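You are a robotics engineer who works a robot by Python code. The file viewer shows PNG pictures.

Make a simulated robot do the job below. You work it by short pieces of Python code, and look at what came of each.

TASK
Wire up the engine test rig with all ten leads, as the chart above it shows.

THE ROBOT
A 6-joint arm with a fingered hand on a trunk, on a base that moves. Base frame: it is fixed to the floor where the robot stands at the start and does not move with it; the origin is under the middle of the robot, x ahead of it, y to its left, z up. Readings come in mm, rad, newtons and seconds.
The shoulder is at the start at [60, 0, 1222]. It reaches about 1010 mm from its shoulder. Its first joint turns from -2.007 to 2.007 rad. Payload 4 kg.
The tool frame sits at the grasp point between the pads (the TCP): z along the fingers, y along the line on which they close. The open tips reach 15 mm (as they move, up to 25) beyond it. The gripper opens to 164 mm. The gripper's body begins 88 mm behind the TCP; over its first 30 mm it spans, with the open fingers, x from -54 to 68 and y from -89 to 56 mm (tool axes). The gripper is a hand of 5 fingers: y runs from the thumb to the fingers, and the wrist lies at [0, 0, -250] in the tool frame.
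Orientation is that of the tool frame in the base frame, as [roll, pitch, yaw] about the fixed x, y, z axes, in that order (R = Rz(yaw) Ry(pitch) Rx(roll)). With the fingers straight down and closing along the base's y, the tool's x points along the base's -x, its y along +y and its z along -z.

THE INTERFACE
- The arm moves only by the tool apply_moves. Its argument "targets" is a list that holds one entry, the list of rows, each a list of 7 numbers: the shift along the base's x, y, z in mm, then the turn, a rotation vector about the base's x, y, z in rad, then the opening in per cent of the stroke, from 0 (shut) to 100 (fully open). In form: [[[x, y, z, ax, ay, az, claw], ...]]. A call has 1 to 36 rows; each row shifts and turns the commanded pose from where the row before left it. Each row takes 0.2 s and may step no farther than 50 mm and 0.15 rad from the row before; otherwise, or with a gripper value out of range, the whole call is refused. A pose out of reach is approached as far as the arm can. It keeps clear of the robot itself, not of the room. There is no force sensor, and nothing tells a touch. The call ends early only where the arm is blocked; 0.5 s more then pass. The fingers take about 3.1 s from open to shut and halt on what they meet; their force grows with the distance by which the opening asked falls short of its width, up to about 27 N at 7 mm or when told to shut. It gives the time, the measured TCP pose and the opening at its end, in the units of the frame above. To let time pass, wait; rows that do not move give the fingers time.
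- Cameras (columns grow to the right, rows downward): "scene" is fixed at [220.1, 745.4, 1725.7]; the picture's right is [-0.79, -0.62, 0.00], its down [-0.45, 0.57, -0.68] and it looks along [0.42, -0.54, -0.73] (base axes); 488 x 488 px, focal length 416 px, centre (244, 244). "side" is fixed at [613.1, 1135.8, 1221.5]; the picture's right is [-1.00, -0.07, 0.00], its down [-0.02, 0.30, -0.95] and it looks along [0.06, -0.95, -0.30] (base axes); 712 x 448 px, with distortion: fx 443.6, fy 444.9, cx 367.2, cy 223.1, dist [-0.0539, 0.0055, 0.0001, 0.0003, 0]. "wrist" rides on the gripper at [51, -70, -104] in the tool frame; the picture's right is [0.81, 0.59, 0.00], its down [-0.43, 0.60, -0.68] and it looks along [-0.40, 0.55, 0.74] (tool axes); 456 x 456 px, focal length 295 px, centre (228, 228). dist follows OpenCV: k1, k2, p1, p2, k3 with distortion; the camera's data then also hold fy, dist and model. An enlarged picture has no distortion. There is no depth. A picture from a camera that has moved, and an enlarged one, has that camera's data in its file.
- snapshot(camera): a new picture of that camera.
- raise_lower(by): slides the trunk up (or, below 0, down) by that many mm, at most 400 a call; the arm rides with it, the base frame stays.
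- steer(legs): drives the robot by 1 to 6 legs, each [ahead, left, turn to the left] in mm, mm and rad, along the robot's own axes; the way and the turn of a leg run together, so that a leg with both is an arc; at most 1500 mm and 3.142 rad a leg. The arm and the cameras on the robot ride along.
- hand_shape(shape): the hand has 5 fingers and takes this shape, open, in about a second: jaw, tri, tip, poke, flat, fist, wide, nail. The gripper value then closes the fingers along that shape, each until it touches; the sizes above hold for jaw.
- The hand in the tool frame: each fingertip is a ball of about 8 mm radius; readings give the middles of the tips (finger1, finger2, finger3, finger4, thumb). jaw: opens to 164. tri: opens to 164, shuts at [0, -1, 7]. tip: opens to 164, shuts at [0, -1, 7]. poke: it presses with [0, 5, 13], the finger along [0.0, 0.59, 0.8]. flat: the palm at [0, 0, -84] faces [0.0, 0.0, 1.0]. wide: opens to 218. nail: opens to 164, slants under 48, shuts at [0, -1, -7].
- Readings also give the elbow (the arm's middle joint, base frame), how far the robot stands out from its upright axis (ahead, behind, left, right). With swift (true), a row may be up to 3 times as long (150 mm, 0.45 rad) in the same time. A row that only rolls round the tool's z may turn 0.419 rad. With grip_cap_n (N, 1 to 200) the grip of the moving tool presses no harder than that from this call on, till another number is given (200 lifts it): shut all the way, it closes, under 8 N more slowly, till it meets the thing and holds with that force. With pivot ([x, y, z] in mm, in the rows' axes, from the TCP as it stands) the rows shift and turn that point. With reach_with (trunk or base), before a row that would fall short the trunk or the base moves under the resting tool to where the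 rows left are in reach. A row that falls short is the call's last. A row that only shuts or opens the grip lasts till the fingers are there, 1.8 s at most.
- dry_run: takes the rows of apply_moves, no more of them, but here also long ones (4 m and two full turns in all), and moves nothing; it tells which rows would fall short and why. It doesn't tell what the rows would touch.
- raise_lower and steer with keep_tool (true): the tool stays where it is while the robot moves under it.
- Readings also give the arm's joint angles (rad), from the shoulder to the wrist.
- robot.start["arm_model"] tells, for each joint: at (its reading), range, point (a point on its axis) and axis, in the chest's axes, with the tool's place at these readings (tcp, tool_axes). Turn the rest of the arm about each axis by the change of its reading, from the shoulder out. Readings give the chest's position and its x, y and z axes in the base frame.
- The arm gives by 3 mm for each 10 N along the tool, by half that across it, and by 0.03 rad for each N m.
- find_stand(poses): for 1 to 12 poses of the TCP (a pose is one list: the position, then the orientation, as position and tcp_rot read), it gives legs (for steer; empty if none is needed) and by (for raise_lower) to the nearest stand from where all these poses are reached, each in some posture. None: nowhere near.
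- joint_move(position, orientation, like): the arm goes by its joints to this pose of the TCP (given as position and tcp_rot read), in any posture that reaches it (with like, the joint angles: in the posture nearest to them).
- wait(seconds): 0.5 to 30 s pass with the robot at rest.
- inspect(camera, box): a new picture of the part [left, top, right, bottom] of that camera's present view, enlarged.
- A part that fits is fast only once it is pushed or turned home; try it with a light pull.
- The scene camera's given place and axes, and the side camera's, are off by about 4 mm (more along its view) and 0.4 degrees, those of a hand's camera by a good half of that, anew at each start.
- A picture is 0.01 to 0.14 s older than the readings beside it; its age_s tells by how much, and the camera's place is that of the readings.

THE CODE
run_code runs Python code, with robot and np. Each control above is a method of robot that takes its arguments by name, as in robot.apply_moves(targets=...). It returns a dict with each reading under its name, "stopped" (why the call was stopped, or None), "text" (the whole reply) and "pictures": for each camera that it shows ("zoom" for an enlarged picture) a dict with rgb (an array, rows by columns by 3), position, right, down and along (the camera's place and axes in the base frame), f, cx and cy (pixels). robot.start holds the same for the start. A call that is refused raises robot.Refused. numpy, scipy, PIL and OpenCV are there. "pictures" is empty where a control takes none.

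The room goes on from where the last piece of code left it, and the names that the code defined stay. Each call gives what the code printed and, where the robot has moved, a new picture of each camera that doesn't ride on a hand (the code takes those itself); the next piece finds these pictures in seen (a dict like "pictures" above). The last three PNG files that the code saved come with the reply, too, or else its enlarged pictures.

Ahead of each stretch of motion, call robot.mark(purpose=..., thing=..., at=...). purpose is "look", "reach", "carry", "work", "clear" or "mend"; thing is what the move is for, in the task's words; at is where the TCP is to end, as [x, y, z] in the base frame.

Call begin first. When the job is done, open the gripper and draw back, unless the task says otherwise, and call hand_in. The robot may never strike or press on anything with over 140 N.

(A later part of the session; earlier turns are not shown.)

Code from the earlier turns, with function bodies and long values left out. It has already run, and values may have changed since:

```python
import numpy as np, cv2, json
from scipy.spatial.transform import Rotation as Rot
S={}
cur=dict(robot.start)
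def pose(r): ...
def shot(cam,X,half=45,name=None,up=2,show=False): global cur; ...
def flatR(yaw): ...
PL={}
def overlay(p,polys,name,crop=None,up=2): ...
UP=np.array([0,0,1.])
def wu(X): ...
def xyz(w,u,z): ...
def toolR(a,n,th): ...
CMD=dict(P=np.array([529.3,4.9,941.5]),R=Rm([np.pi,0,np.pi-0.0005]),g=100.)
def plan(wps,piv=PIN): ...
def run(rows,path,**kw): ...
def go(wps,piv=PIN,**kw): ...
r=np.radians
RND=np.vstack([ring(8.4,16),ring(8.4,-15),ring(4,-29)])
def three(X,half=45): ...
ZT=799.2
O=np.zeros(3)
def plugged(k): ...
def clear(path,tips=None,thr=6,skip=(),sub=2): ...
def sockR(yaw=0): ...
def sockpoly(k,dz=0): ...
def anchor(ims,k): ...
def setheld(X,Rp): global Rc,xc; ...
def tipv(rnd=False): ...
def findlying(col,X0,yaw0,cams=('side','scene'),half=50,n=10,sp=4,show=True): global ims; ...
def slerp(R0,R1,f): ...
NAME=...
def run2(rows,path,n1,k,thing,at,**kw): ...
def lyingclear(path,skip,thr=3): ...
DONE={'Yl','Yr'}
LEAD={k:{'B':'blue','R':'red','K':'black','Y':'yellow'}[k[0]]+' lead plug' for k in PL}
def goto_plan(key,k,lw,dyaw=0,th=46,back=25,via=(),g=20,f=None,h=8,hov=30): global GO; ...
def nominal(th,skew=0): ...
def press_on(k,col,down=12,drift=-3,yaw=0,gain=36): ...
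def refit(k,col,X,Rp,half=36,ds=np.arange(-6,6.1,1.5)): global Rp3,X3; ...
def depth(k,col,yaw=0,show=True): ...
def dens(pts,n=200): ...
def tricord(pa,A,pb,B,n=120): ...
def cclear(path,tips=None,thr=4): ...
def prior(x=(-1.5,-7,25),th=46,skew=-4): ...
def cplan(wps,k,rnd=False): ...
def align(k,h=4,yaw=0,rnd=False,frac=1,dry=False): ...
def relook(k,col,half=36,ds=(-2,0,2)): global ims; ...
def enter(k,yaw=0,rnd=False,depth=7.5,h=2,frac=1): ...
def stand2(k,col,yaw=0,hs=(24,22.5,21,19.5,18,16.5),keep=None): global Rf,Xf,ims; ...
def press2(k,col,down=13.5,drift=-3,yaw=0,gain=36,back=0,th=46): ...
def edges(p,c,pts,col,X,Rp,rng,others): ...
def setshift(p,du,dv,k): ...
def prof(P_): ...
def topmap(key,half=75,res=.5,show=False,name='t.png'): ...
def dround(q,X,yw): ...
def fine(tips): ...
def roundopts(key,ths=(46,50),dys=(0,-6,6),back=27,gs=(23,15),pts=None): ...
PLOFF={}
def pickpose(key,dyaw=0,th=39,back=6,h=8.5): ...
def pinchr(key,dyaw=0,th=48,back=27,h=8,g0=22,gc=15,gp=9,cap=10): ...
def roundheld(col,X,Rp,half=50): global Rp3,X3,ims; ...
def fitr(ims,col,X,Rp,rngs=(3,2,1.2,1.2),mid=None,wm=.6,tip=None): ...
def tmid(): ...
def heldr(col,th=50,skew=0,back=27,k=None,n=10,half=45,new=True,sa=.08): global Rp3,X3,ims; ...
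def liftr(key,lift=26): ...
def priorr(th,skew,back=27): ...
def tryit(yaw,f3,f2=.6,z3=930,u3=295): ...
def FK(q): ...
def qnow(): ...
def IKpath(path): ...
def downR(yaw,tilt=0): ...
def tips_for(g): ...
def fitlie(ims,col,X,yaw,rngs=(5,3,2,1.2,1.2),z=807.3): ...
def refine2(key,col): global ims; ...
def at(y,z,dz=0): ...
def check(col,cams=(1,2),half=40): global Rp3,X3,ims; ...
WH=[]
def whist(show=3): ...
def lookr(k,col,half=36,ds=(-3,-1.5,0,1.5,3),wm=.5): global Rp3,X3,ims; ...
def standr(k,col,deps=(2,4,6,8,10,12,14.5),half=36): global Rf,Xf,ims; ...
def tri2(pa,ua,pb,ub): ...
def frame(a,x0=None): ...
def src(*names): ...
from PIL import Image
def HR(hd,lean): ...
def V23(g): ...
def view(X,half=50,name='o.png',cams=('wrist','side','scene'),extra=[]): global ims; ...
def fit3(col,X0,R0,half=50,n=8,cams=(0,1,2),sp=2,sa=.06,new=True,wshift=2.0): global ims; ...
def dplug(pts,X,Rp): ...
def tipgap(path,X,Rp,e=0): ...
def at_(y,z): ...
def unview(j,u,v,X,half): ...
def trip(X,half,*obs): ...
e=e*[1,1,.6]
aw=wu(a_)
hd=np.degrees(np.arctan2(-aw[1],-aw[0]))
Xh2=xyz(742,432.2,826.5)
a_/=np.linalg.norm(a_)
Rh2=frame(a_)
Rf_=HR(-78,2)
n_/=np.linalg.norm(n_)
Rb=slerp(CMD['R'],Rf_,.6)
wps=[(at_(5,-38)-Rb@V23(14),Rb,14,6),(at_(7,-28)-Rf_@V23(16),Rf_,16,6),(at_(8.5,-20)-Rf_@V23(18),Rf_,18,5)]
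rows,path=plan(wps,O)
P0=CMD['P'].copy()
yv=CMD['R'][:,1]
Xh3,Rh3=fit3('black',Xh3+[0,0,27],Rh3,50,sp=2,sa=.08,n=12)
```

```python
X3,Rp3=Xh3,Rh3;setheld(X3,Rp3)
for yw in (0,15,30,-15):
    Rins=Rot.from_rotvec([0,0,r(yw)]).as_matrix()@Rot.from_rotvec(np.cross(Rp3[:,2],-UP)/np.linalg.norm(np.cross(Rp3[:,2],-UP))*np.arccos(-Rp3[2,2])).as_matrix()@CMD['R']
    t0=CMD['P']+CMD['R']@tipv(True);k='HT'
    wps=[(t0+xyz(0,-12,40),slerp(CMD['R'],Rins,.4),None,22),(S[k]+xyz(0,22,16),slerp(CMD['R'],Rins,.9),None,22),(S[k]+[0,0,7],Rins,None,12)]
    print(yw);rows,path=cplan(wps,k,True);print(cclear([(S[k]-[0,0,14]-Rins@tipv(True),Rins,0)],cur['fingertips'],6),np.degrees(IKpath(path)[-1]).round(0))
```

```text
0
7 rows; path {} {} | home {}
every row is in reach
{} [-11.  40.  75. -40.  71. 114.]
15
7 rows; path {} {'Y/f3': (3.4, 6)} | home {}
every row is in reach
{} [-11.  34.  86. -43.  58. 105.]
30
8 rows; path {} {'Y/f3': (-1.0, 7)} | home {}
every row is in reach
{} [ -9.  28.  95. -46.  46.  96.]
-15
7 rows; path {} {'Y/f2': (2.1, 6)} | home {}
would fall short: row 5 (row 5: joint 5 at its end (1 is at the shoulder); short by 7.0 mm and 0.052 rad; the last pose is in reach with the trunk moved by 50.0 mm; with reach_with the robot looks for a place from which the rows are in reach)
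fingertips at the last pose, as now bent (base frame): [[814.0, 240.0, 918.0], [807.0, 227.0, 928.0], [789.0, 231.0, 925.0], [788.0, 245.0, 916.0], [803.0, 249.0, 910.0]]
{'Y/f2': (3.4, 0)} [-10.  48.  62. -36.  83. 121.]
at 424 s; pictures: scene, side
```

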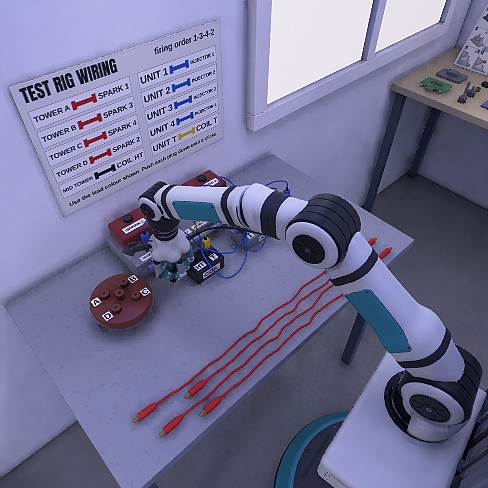

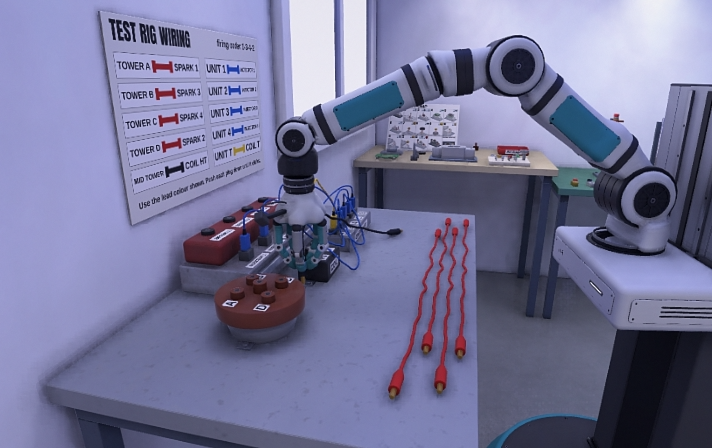

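```python
def upright(Rp): 
    v=np.cross(Rp[:,2],-UP);s=np.linalg.norm(v);return Rot.from_rotvec(v/max(s,1e-9)*np.arctan2(s,-Rp[2,2])).as_matrix()
def Rz(d): return Rot.from_rotvec([0,0,r(d)]).as_matrix()
Rins=Rz(7)@upright(Rp3)@CMD['R']
wps=[(t0+xyz(0,-12,40),slerp(CMD['R'],Rins,.4),None,18),(S[k]+xyz(0,22,16),slerp(CMD['R'],Rins,.9),None,18),(S[k]+[0,0,7],Rins,None,10)]
rows,path=cplan(wps,k,True);run(rows,path);print(cur['fingertips'])
lookr('HT','black')
```

```text
10 rows; path {} {} | home {}
every row is in reach
t 426.7 err [-3.1 -2.2  0.3] [0.16, -0.08, -0.24] w 17.2
[[13.4, -4.2, 4.5], [8.3, 12.6, 6.0], [-8.2, 12.3, 6.4], [-12.9, -4.1, 5.0], [-0.4, -14.4, 5.4]]
wrist [-1.9 -2.5] 0.21; side [-0.1  0. ] 0.2; scene [-0.1  0.1] 0.09; 
[36, 42, 2] [ 0.7 -0.1  5.8] | [37, 42, 2] [ 0.7 -0.   5.8] | [34, 42, 2] [ 0.7 -0.   5.8] | [37, 42, 2] [ 0.7 -0.1  5.8] | [37, 42, 2] [ 0.7 -0.   5.8] | 
in hand [-1.  -5.5 18.1] theta 37.5 skew -2.8 width axis [1.0, -0.03, 0.04] tips in plug [[8.2, 7.0, -21.0], [-8.2, 7.0, -19.7], [0.3, -14.8, -4.6]]
tip-socket (w,u,z) [ 0.7 -0.   5.8] lean w,u deg [1.3 1.3]
at 428 s; pictures: scene, side, o.png
```

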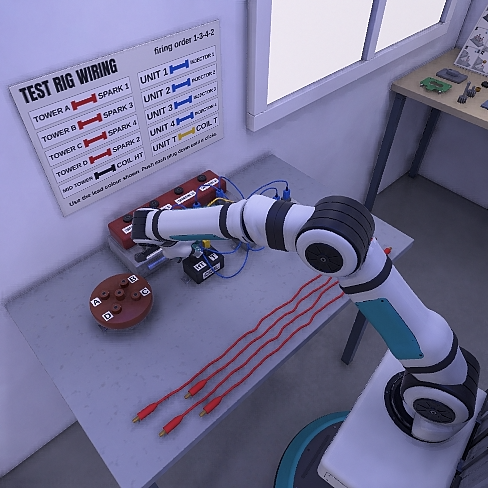

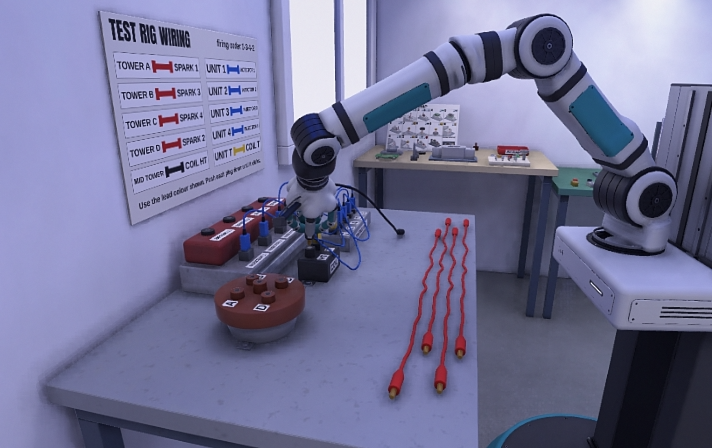

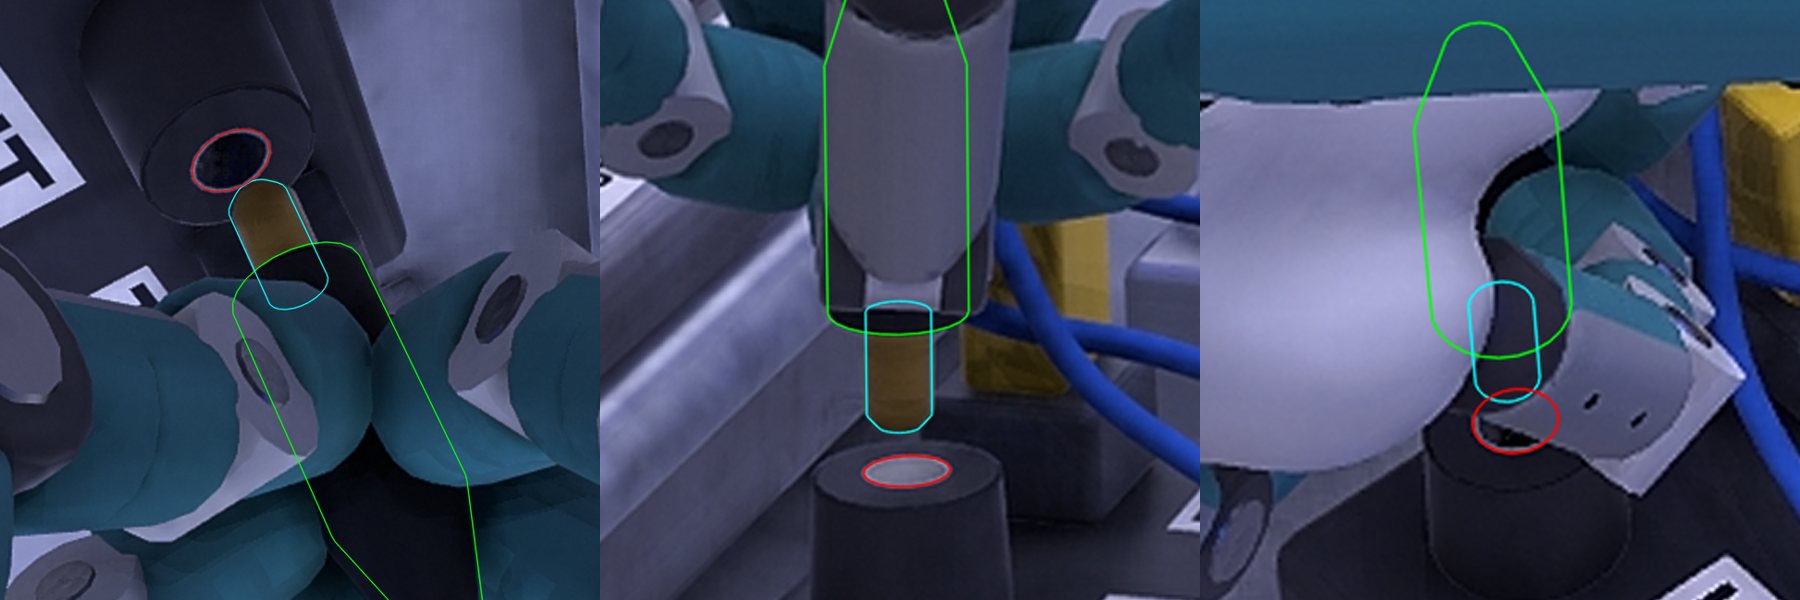

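```python
robot.mark(purpose='work',thing='push black lead into COIL HT',at=(CMD['P']-[0,0,21]).round(0).tolist())
enter('HT',rnd=True,depth=9,h=2);print(cur['fingertips'])
lookr('HT','black',ds=(-1.5,0,1.5))
```

```text
clear {}
t 429.3 err [-3.9  0.1  1.5] [0.02, -0.13, -0.23] w 17.2
[[13.4, -4.2, 4.5], [8.3, 12.6, 6.0], [-8.2, 12.3, 6.4], [-12.9, -4.1, 5.0], [-0.5, -14.2, 4.6]]
wrist [-1.7 -1.1] 0.14; side [-0.2  0. ] 0.14; scene no socket; 
[21, 18, 6] [ -0.2  -1.9 -10.1] | [17, 20, 5] [-0.2  0.3 -9.8] | [17, 19, 5] [ 1.2 -3.8 -9.8] | 
in hand [-2.4 -2.5 23.1] theta 40.2 skew -1.4 width axis [1.0, -0.02, 0.02] tips in plug [[10.2, 0.5, -23.0], [-6.3, 0.5, -22.2], [1.8, -20.9, -6.6]]
tip-socket (w,u,z) [ -0.2  -1.9 -10.1] lean w,u deg [0.5 2.9]
at 430 s; pictures: scene, side, o.png
```

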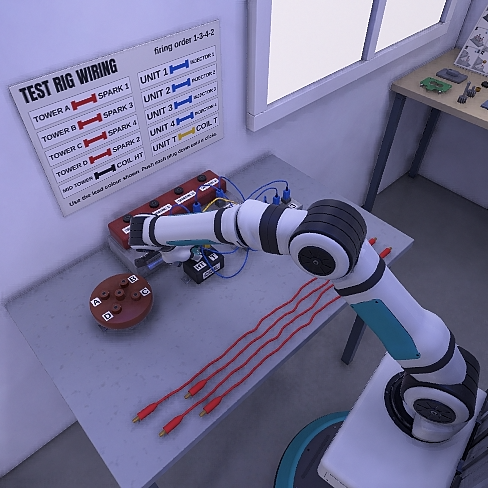

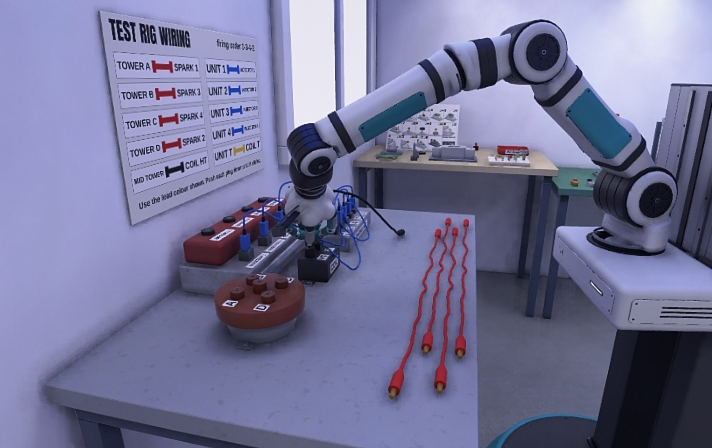

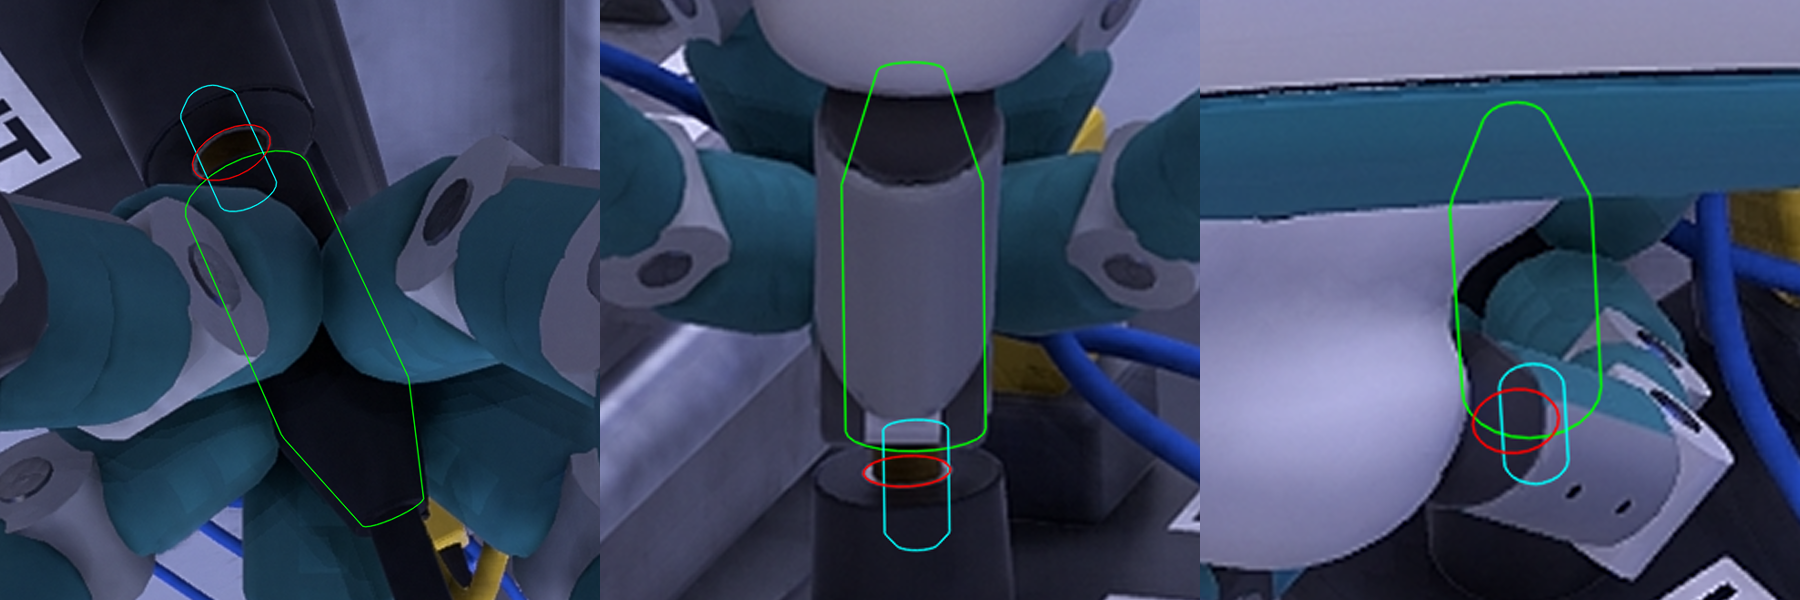

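```python
P0=CMD['P'].copy();WH.clear();whist()
go([(P0-[0,0,9.5],None,0,2.4)],O,grip_cap_n=24);print(cur['fingertips'])
whist();shot('side',S['HT']+[0,0,10],30,'sA',show=True)
```

```text
t 430.7 err [-2.9 -0.3  7.7] [0.01, -0.37, -0.29] w 17.3
[[13.1, -2.7, 5.2], [8.3, 12.6, 6.0], [-9.7, 12.9, 6.0], [-11.5, -3.0, 4.2], [0.2, -11.8, 4.0]]
at 431 s; pictures: scene, side, h.png, sA.png
```

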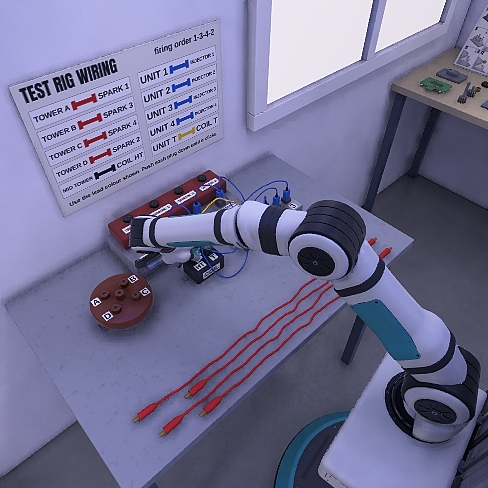

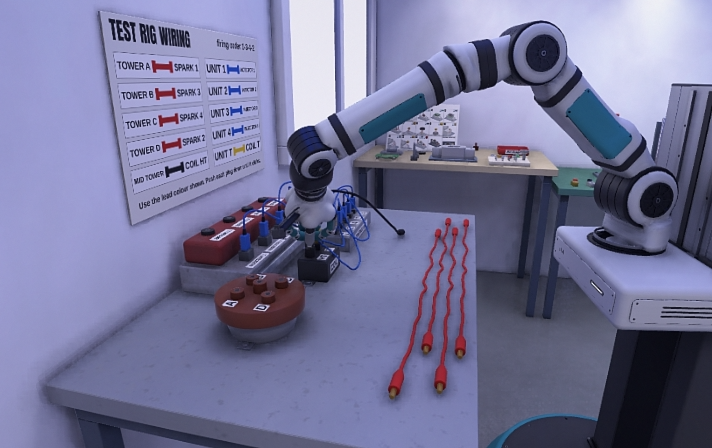

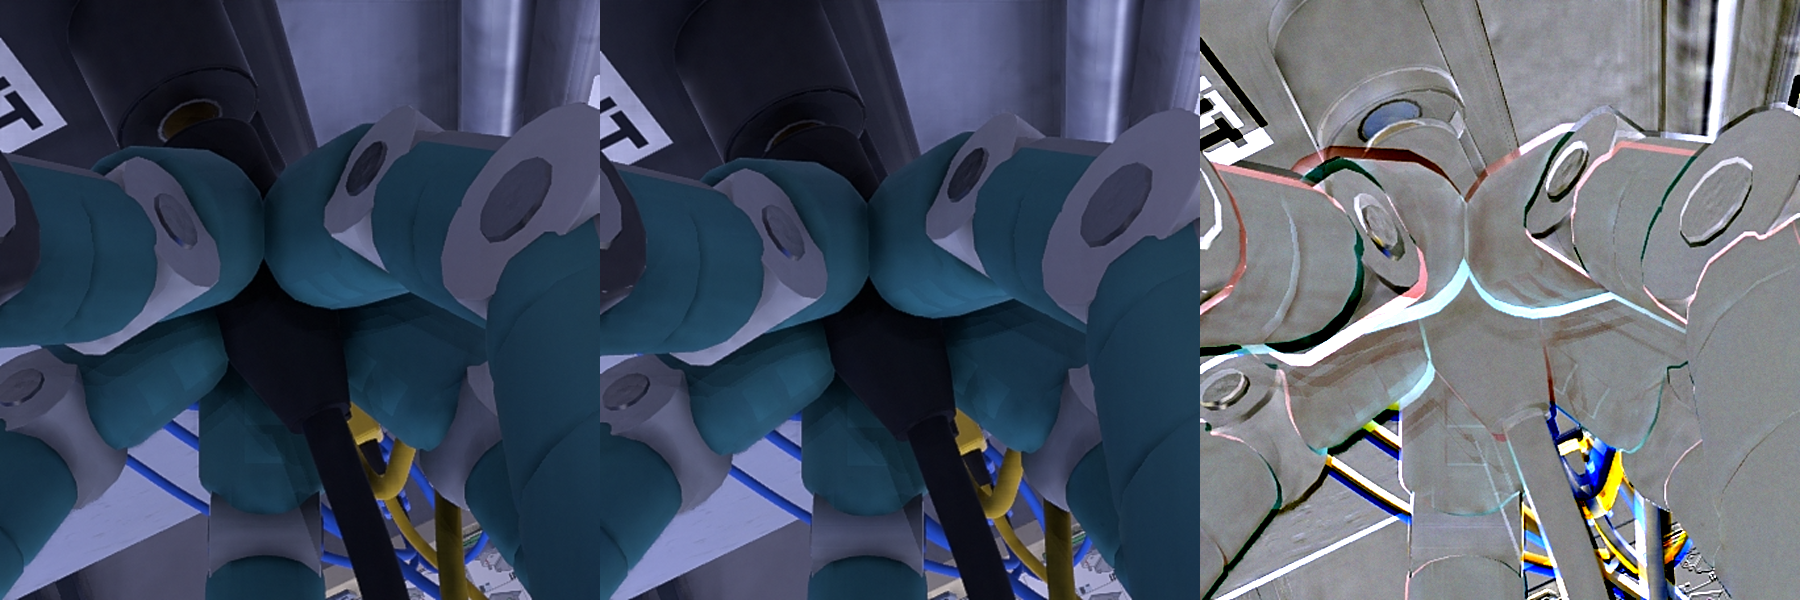

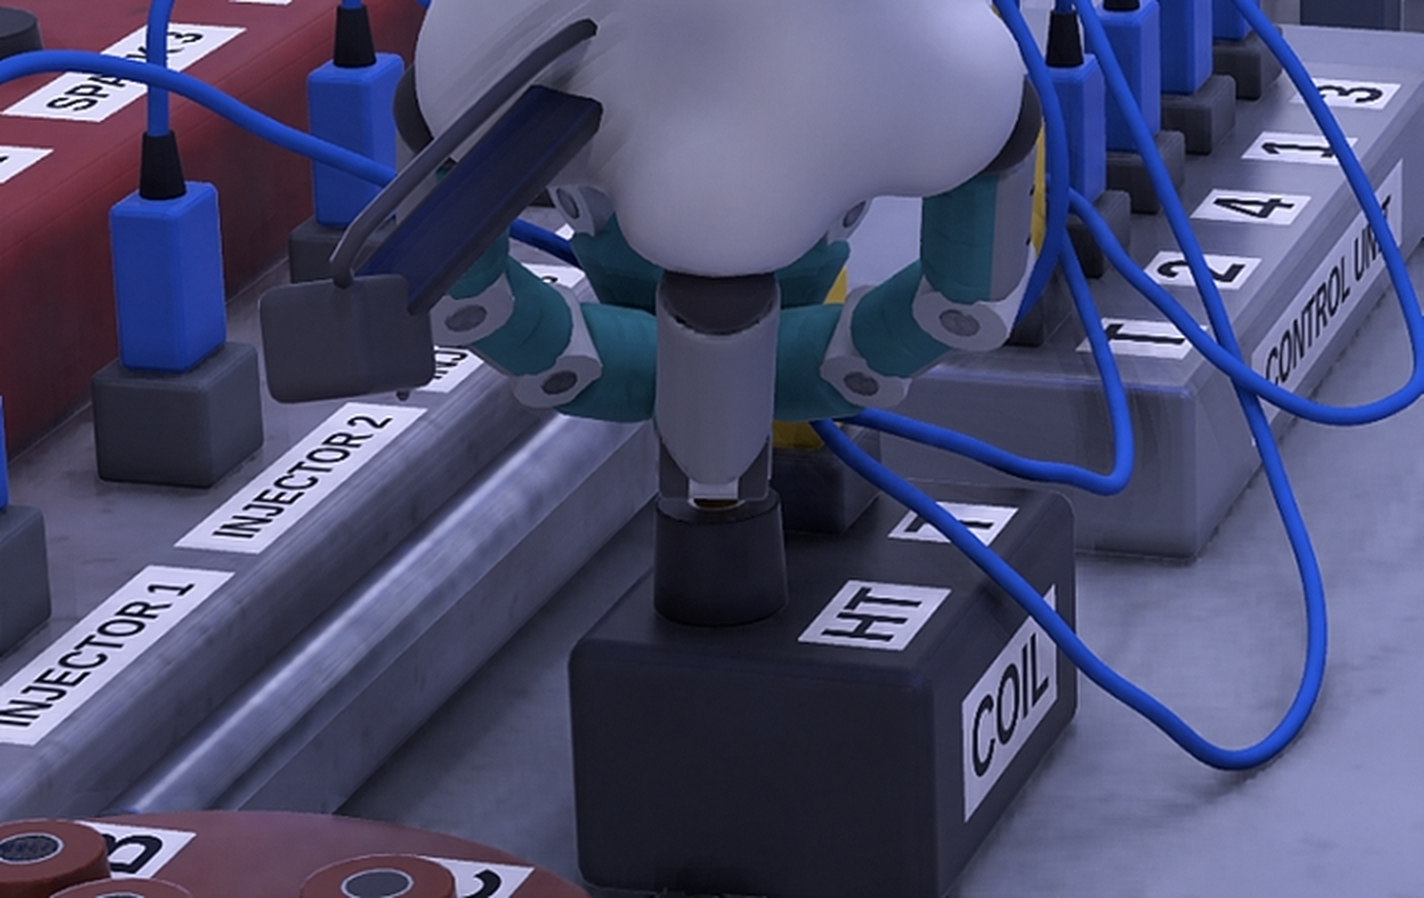

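```python
def enh(name,g=.55):
    im=np.array(Image.open(name).convert('RGB'))/255.;Image.fromarray((255*im**g).astype(np.uint8)).save(name)
ims=three(S['HT']+[0,0,4],25);anchor(ims,'HT')
pol=[sockpoly('HT')]
X=S['HT']+[0,0,30.5-14.5]
Image.fromarray(np.hstack([overlay(p,[],None,(S['HT']+[0,0,3],18)) for p in ims[:2]]+[overlay(ims[0],[sockpoly('HT'),(RND@sockR().T+X,(0,255,0)),(RND@sockR().T+X+[0,0,3],(255,255,0))],None,(S['HT']+[0,0,3],18))])).save('o.png');enh('o.png')
print(cur['position'],CMD['P'])
```

```text
wrist [-2.8 -1.2] 0.11; side [-0.1  0.2] 0.16; scene no socket; 
[798.2, 243.7, 906.5] [801.1 244.  898.8]
at 431 s; pictures: o.png
```

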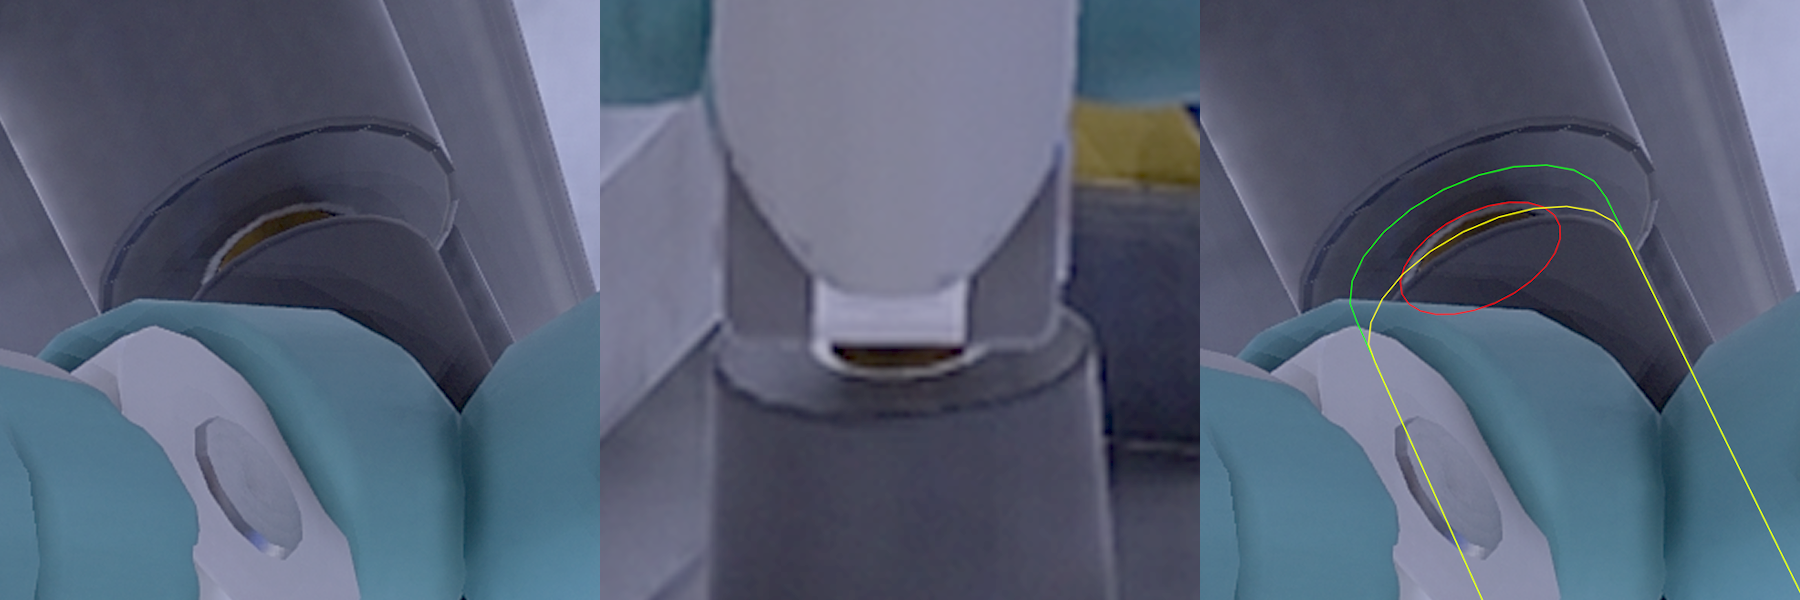

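```python
def gapview(k,half=18):
    global ims
    ims=three(S[k]+[0,0,4],25);anchor(ims,k);X=S[k]+[0,0,16]
    Image.fromarray(np.hstack([overlay(p,[sockpoly(k),(RND@sockR().T+X,(0,255,0))],None,(S[k]+[0,0,3],half)) for p in ims])).save('o.png');enh('o.png',.65)
hv=CMD['R'][:,2]*[1,1,0];hv/=np.linalg.norm(hv)
go([(CMD['P']-[0,0,3.5]+hv*1.8,None,0,2)],O);print(cur['fingertips'],cur['position'])
gapview('HT')
```

```text
t 431.5 err [-3.   2.   6.2] [0.16, -0.22, -0.17] w 17.0
[[13.1, -2.7, 5.2], [8.9, 14.4, 6.2], [-9.7, 12.9, 6.0], [-11.5, -3.0, 4.2], [0.2, -11.8, 4.0]] [798.6, 244.3, 901.5]
wrist no socket; side [0.  1.7] 0.09; scene no socket;
at 432 s; pictures: scene, side, o.png
```

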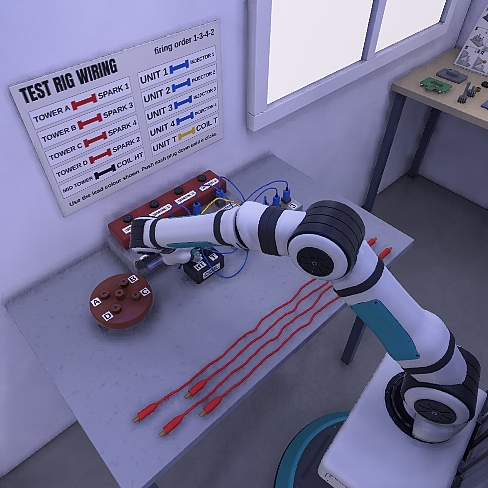

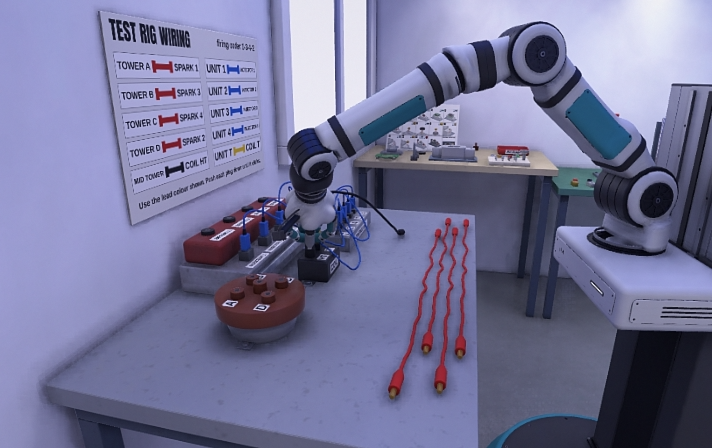

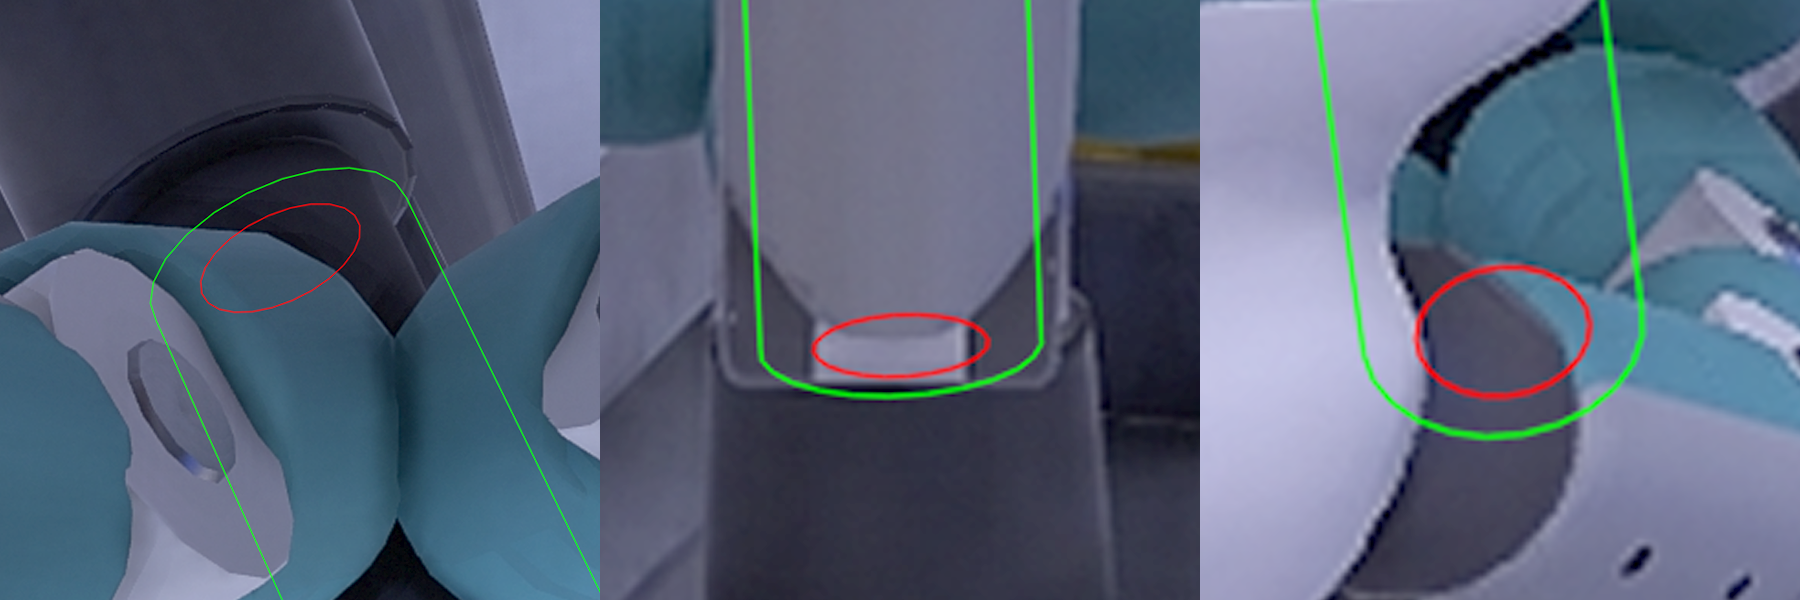

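```python
plugged('HT');DONE.add('Kl')
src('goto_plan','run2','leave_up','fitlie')
print(PL['R1l'],PLOFF,LEAD['R1l'],NAME)
X,yw=findlying('red',*PL['R1l'],n=4,sp=1);print(wu(X),np.degrees(yw),wu(PL['R1l'][0]),np.degrees(PL['R1l'][1]))
```

```text
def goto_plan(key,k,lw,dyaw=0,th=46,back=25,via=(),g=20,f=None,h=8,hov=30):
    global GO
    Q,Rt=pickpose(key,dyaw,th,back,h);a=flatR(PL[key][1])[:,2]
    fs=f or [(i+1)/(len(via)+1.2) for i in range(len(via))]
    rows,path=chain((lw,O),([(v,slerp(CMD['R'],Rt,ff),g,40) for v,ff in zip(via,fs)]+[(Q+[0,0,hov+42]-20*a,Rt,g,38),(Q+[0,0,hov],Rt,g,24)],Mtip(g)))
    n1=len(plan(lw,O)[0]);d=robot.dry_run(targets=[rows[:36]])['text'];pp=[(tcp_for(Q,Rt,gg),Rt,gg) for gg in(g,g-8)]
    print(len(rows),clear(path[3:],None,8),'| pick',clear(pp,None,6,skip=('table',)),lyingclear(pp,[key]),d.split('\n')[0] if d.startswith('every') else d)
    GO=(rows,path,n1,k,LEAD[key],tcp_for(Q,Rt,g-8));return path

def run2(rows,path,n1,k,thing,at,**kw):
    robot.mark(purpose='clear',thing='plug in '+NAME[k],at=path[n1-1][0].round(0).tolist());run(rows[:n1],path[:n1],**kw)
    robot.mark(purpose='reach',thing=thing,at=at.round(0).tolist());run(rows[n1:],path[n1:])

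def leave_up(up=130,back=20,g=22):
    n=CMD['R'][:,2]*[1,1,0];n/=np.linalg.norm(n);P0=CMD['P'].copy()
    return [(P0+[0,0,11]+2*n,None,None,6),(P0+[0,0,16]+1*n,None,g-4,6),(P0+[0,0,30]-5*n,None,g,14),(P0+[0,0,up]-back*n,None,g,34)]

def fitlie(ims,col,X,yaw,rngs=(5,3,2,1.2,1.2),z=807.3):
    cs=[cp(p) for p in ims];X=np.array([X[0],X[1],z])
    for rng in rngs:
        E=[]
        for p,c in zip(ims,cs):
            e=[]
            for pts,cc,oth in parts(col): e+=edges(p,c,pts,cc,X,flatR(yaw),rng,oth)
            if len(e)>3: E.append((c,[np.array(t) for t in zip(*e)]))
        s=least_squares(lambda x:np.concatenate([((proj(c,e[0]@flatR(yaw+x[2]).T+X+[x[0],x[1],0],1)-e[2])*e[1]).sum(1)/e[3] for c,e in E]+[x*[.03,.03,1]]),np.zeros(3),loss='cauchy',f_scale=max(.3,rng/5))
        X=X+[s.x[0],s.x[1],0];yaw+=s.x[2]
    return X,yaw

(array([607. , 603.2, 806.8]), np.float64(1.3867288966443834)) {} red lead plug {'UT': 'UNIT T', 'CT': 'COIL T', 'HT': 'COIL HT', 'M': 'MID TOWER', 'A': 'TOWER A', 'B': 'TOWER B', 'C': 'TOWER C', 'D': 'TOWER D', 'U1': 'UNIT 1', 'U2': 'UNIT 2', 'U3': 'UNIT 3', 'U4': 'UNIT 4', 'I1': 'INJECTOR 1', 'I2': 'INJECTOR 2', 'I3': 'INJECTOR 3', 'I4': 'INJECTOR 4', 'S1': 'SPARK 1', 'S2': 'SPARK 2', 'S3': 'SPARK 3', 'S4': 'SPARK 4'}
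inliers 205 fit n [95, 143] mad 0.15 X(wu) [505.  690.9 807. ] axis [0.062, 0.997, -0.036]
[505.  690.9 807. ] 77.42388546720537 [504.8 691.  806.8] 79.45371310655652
at 432 s; pictures: o.png
```

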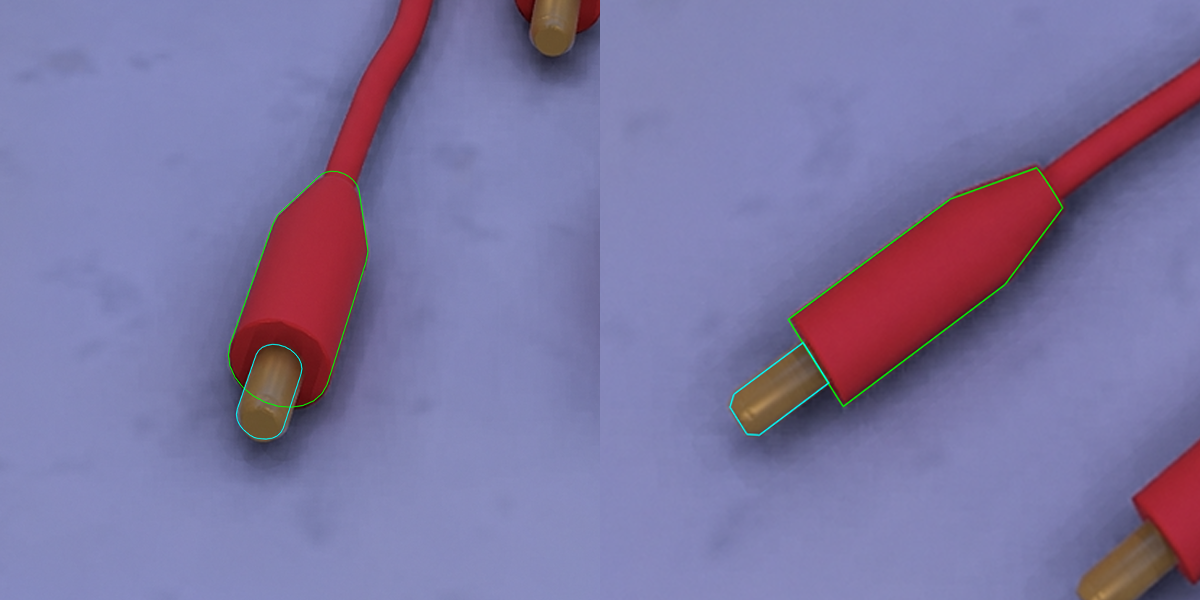

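```python
PL['R1l']=(xyz(504.9,691,807.3),r(78.5))
def TH(g): return np.array([0,-(8+.82*g),7.])
def scoop_pose(key,g=25,s=28,h=16.3,pitch=8.4,dyaw=0):
    X,yaw=PL[key];Rg=flatR(yaw+r(dyaw));Rt=toolR(Rg[:,2],Rg[:,1],r(90-pitch));Q=X+flatR(yaw)[:,2]*s;Q[2]=ZT+h;return Q-Rt@TH(g),Rt
def leave_r(g=25,unload=6.5,back=30,up=30):
    hv=CMD['R'][:,1]*[1,1,0];hv/=np.linalg.norm(hv);P0=CMD['P'].copy()+[0,0,unload]-hv*1.8
    return [(P0,None,12,7),(P0+[0,0,1],None,g-4,6),(P0+[0,0,4]-2*hv,None,g,6),(P0+[0,0,up]-back*hv,None,g,14)]
def scoop_plan(key,k,lw,via=(),f=None,hov=26,g=25,dyaw=0):
    global GO
    Pp,Rt=scoop_pose(key,g,dyaw=dyaw);fs=f or [(i+1)/(len(via)+1.2) for i in range(len(via))]
    R0=plan(lw,O)[1][-1][1]
    rows,path=plan(lw+[(v,slerp(R0,Rt,ff),g,42) for v,ff in zip(via,fs)]+[(Pp+[0,0,hov+30],Rt,g,38),(Pp+[0,0,hov],Rt,g,16)],O)
    n1=len(plan(lw,O)[0]);d=robot.dry_run(targets=[rows[:36]])['text'];pp=[(Pp,Rt,gg) for gg in(g,g-8)]
    print(len(rows),clear(path[2:],None,5),cclear(path[2:]),'| pick',clear(pp,None,6,skip=('table',)),lyingclear(pp,[key]),d.split('\n')[0] if d.startswith('every') else d)
    GO=(rows,path,n1,k,LEAD[key],Pp);return path
path=scoop_plan('R1l','HT',leave_r(),via=[xyz(690,450,950),xyz(570,610,915)],f=[.25,.75])
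print(np.degrees(IKpath(path)[[0,8,-1]]).round(0))
```

```text
18 {'pHT/f3.7': (-1.6, 0.5)} {} | pick {} {} every row is in reach
[[-11.  40.  79. -42.  65. 110.]
 [-19.  31.  82. -23.  70. 115.]
 [-33.  28. 100.   8.  46. 129.]]
at 432 s; pictures: scene, side
```

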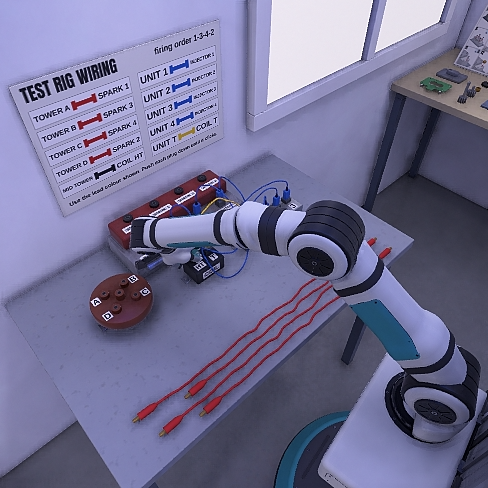

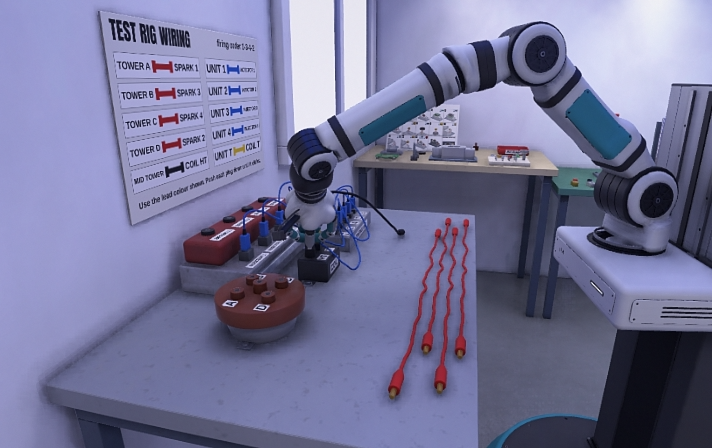

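```python
run2(*GO);print(cur['fingertips'])
depth('HT','black');import shutil;shutil.copy('o.png','d.png')
refine2('R1l','red')
```

```text
t 433.1 err [-3.3 -0.8  0.4] [-0.02, -0.2, -0.18] w 41.3
t 436.0 err [-3.4  0.3 -1. ] [0.06, -0.01, -0.07] w 41.1
[[27.4, -8.3, 6.9], [17.4, 22.9, 5.7], [-14.9, 22.5, 5.9], [-27.1, -7.7, 6.6], [0.0, -28.3, 5.3]]
fit n [84, 60] mad 0.12 X(wu) [752.4 358.2 885.6] axis [0.009, -0.012, -1.0]
HT tip-socket (w,u,z) [  0.3   0.  -14.5] lean w,u deg [ 0.5 -0.7] 
moved [-0.6  1.5  0. ] -0.5
at 436 s; pictures: scene, side, d.png, o.png
```

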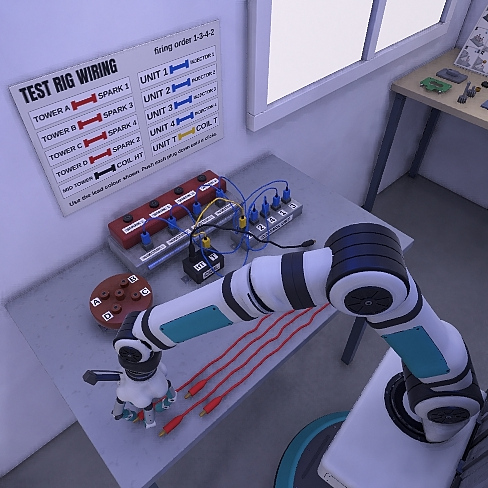

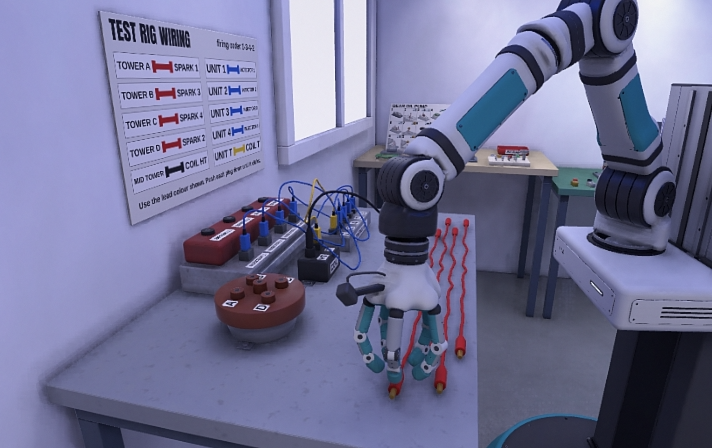

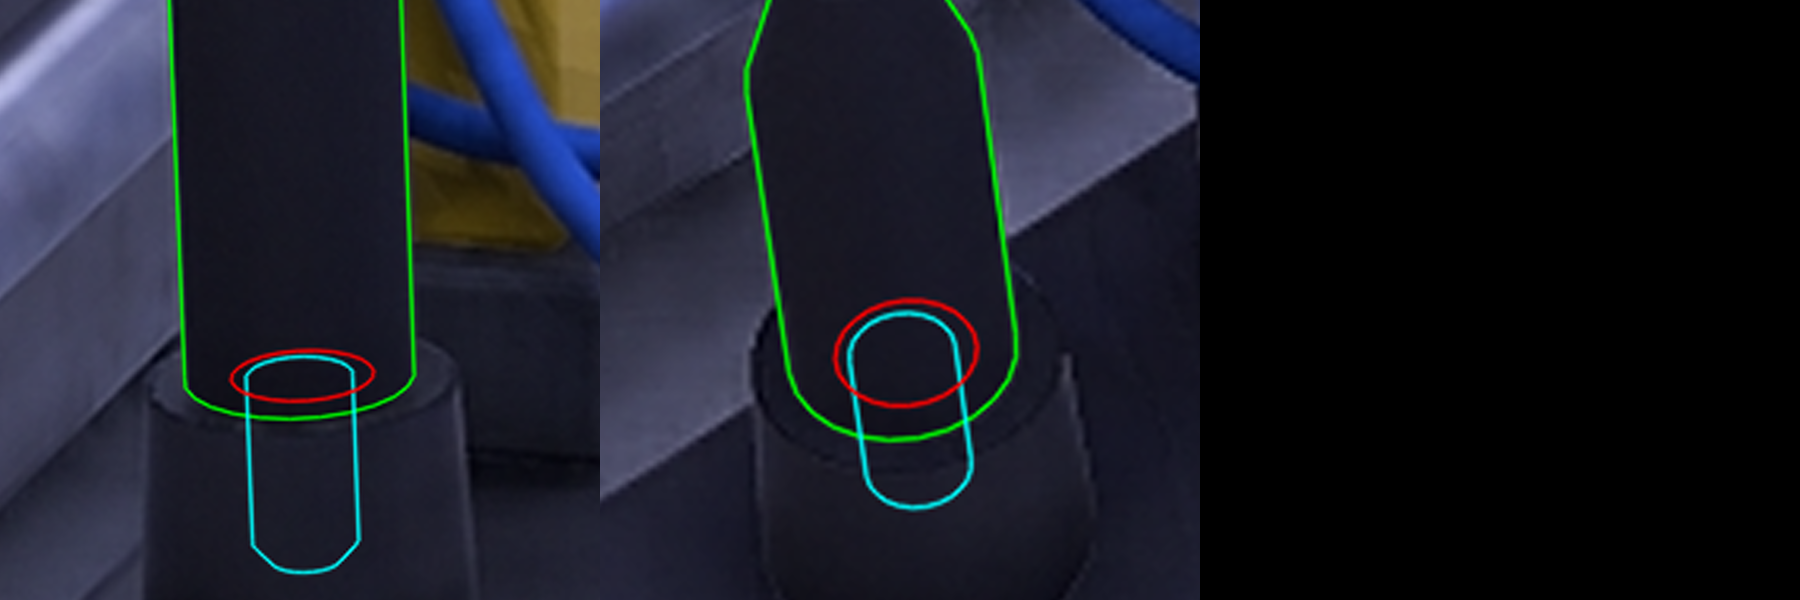

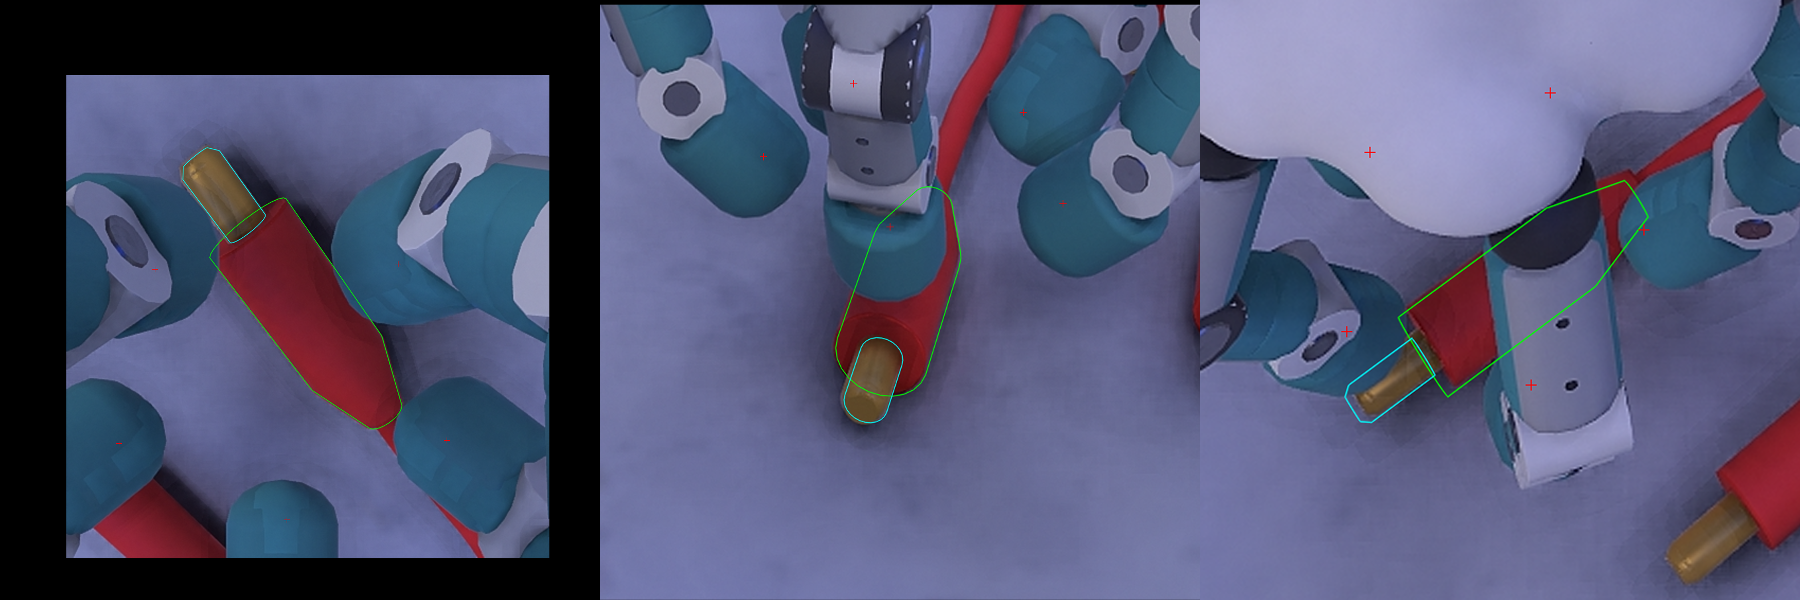

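```python
PL['R1l']=(xyz(504.5,692,807.3),r(78.3))
e=pose(cur)[0]-CMD['P'];e[2]=0
Pp,Rt=scoop_pose('R1l',25,s=28.5);Pp=Pp-e
go([(Pp+[0,0,7],Rt,25,10),(Pp,Rt,25,2.4)],O,grip_cap_n=8);print(cur['fingertips'])
X0=PL['R1l'][0];R0=flatR(PL['R1l'][1]);Rs=Rot.from_rotvec(-R0[:,0]*r(15)).as_matrix()@R0;print(Rs[:,2])
Xs,Rs=fit3('red',X0+[0,0,4]+R0[:,2]*1.5,Rs,45,sp=1.5,sa=.08,n=10,wshift=1)
P,R=pose(cur);print([round((P+R@t)[2]-ZT,1) for t in np.array(cur['fingertips'])])
```

```text
t 437.2 err [-2.9 -0.6  1. ] [0.17, -0.03, 0.13] w 41.7
[[27.4, -8.3, 6.9], [17.4, 22.9, 5.7], [-14.9, 22.5, 5.9], [-27.1, -7.7, 6.6], [0.8, -28.8, 7.0]]
[ 0.2  0.9 -0.3]
[83, 47, 21] [504.7 694.9 812.4] [0.03, 0.96, -0.27] cone [504.  666.9 820.2] tip [505.4 724.2 804.2]
theta 65.8 skew -1.0 tips in plug [[28.1, -2.6, 3.9], [17.6, 9.1, -24.9], [-14.7, 9.1, -23.9], [-26.4, -2.6, 4.2], [1.8, -10.9, 23.1]]
[np.float64(14.5), np.float64(11.1), np.float64(10.9), np.float64(14.7), np.float64(17.5)]
at 438 s; pictures: scene, side, o.png
```

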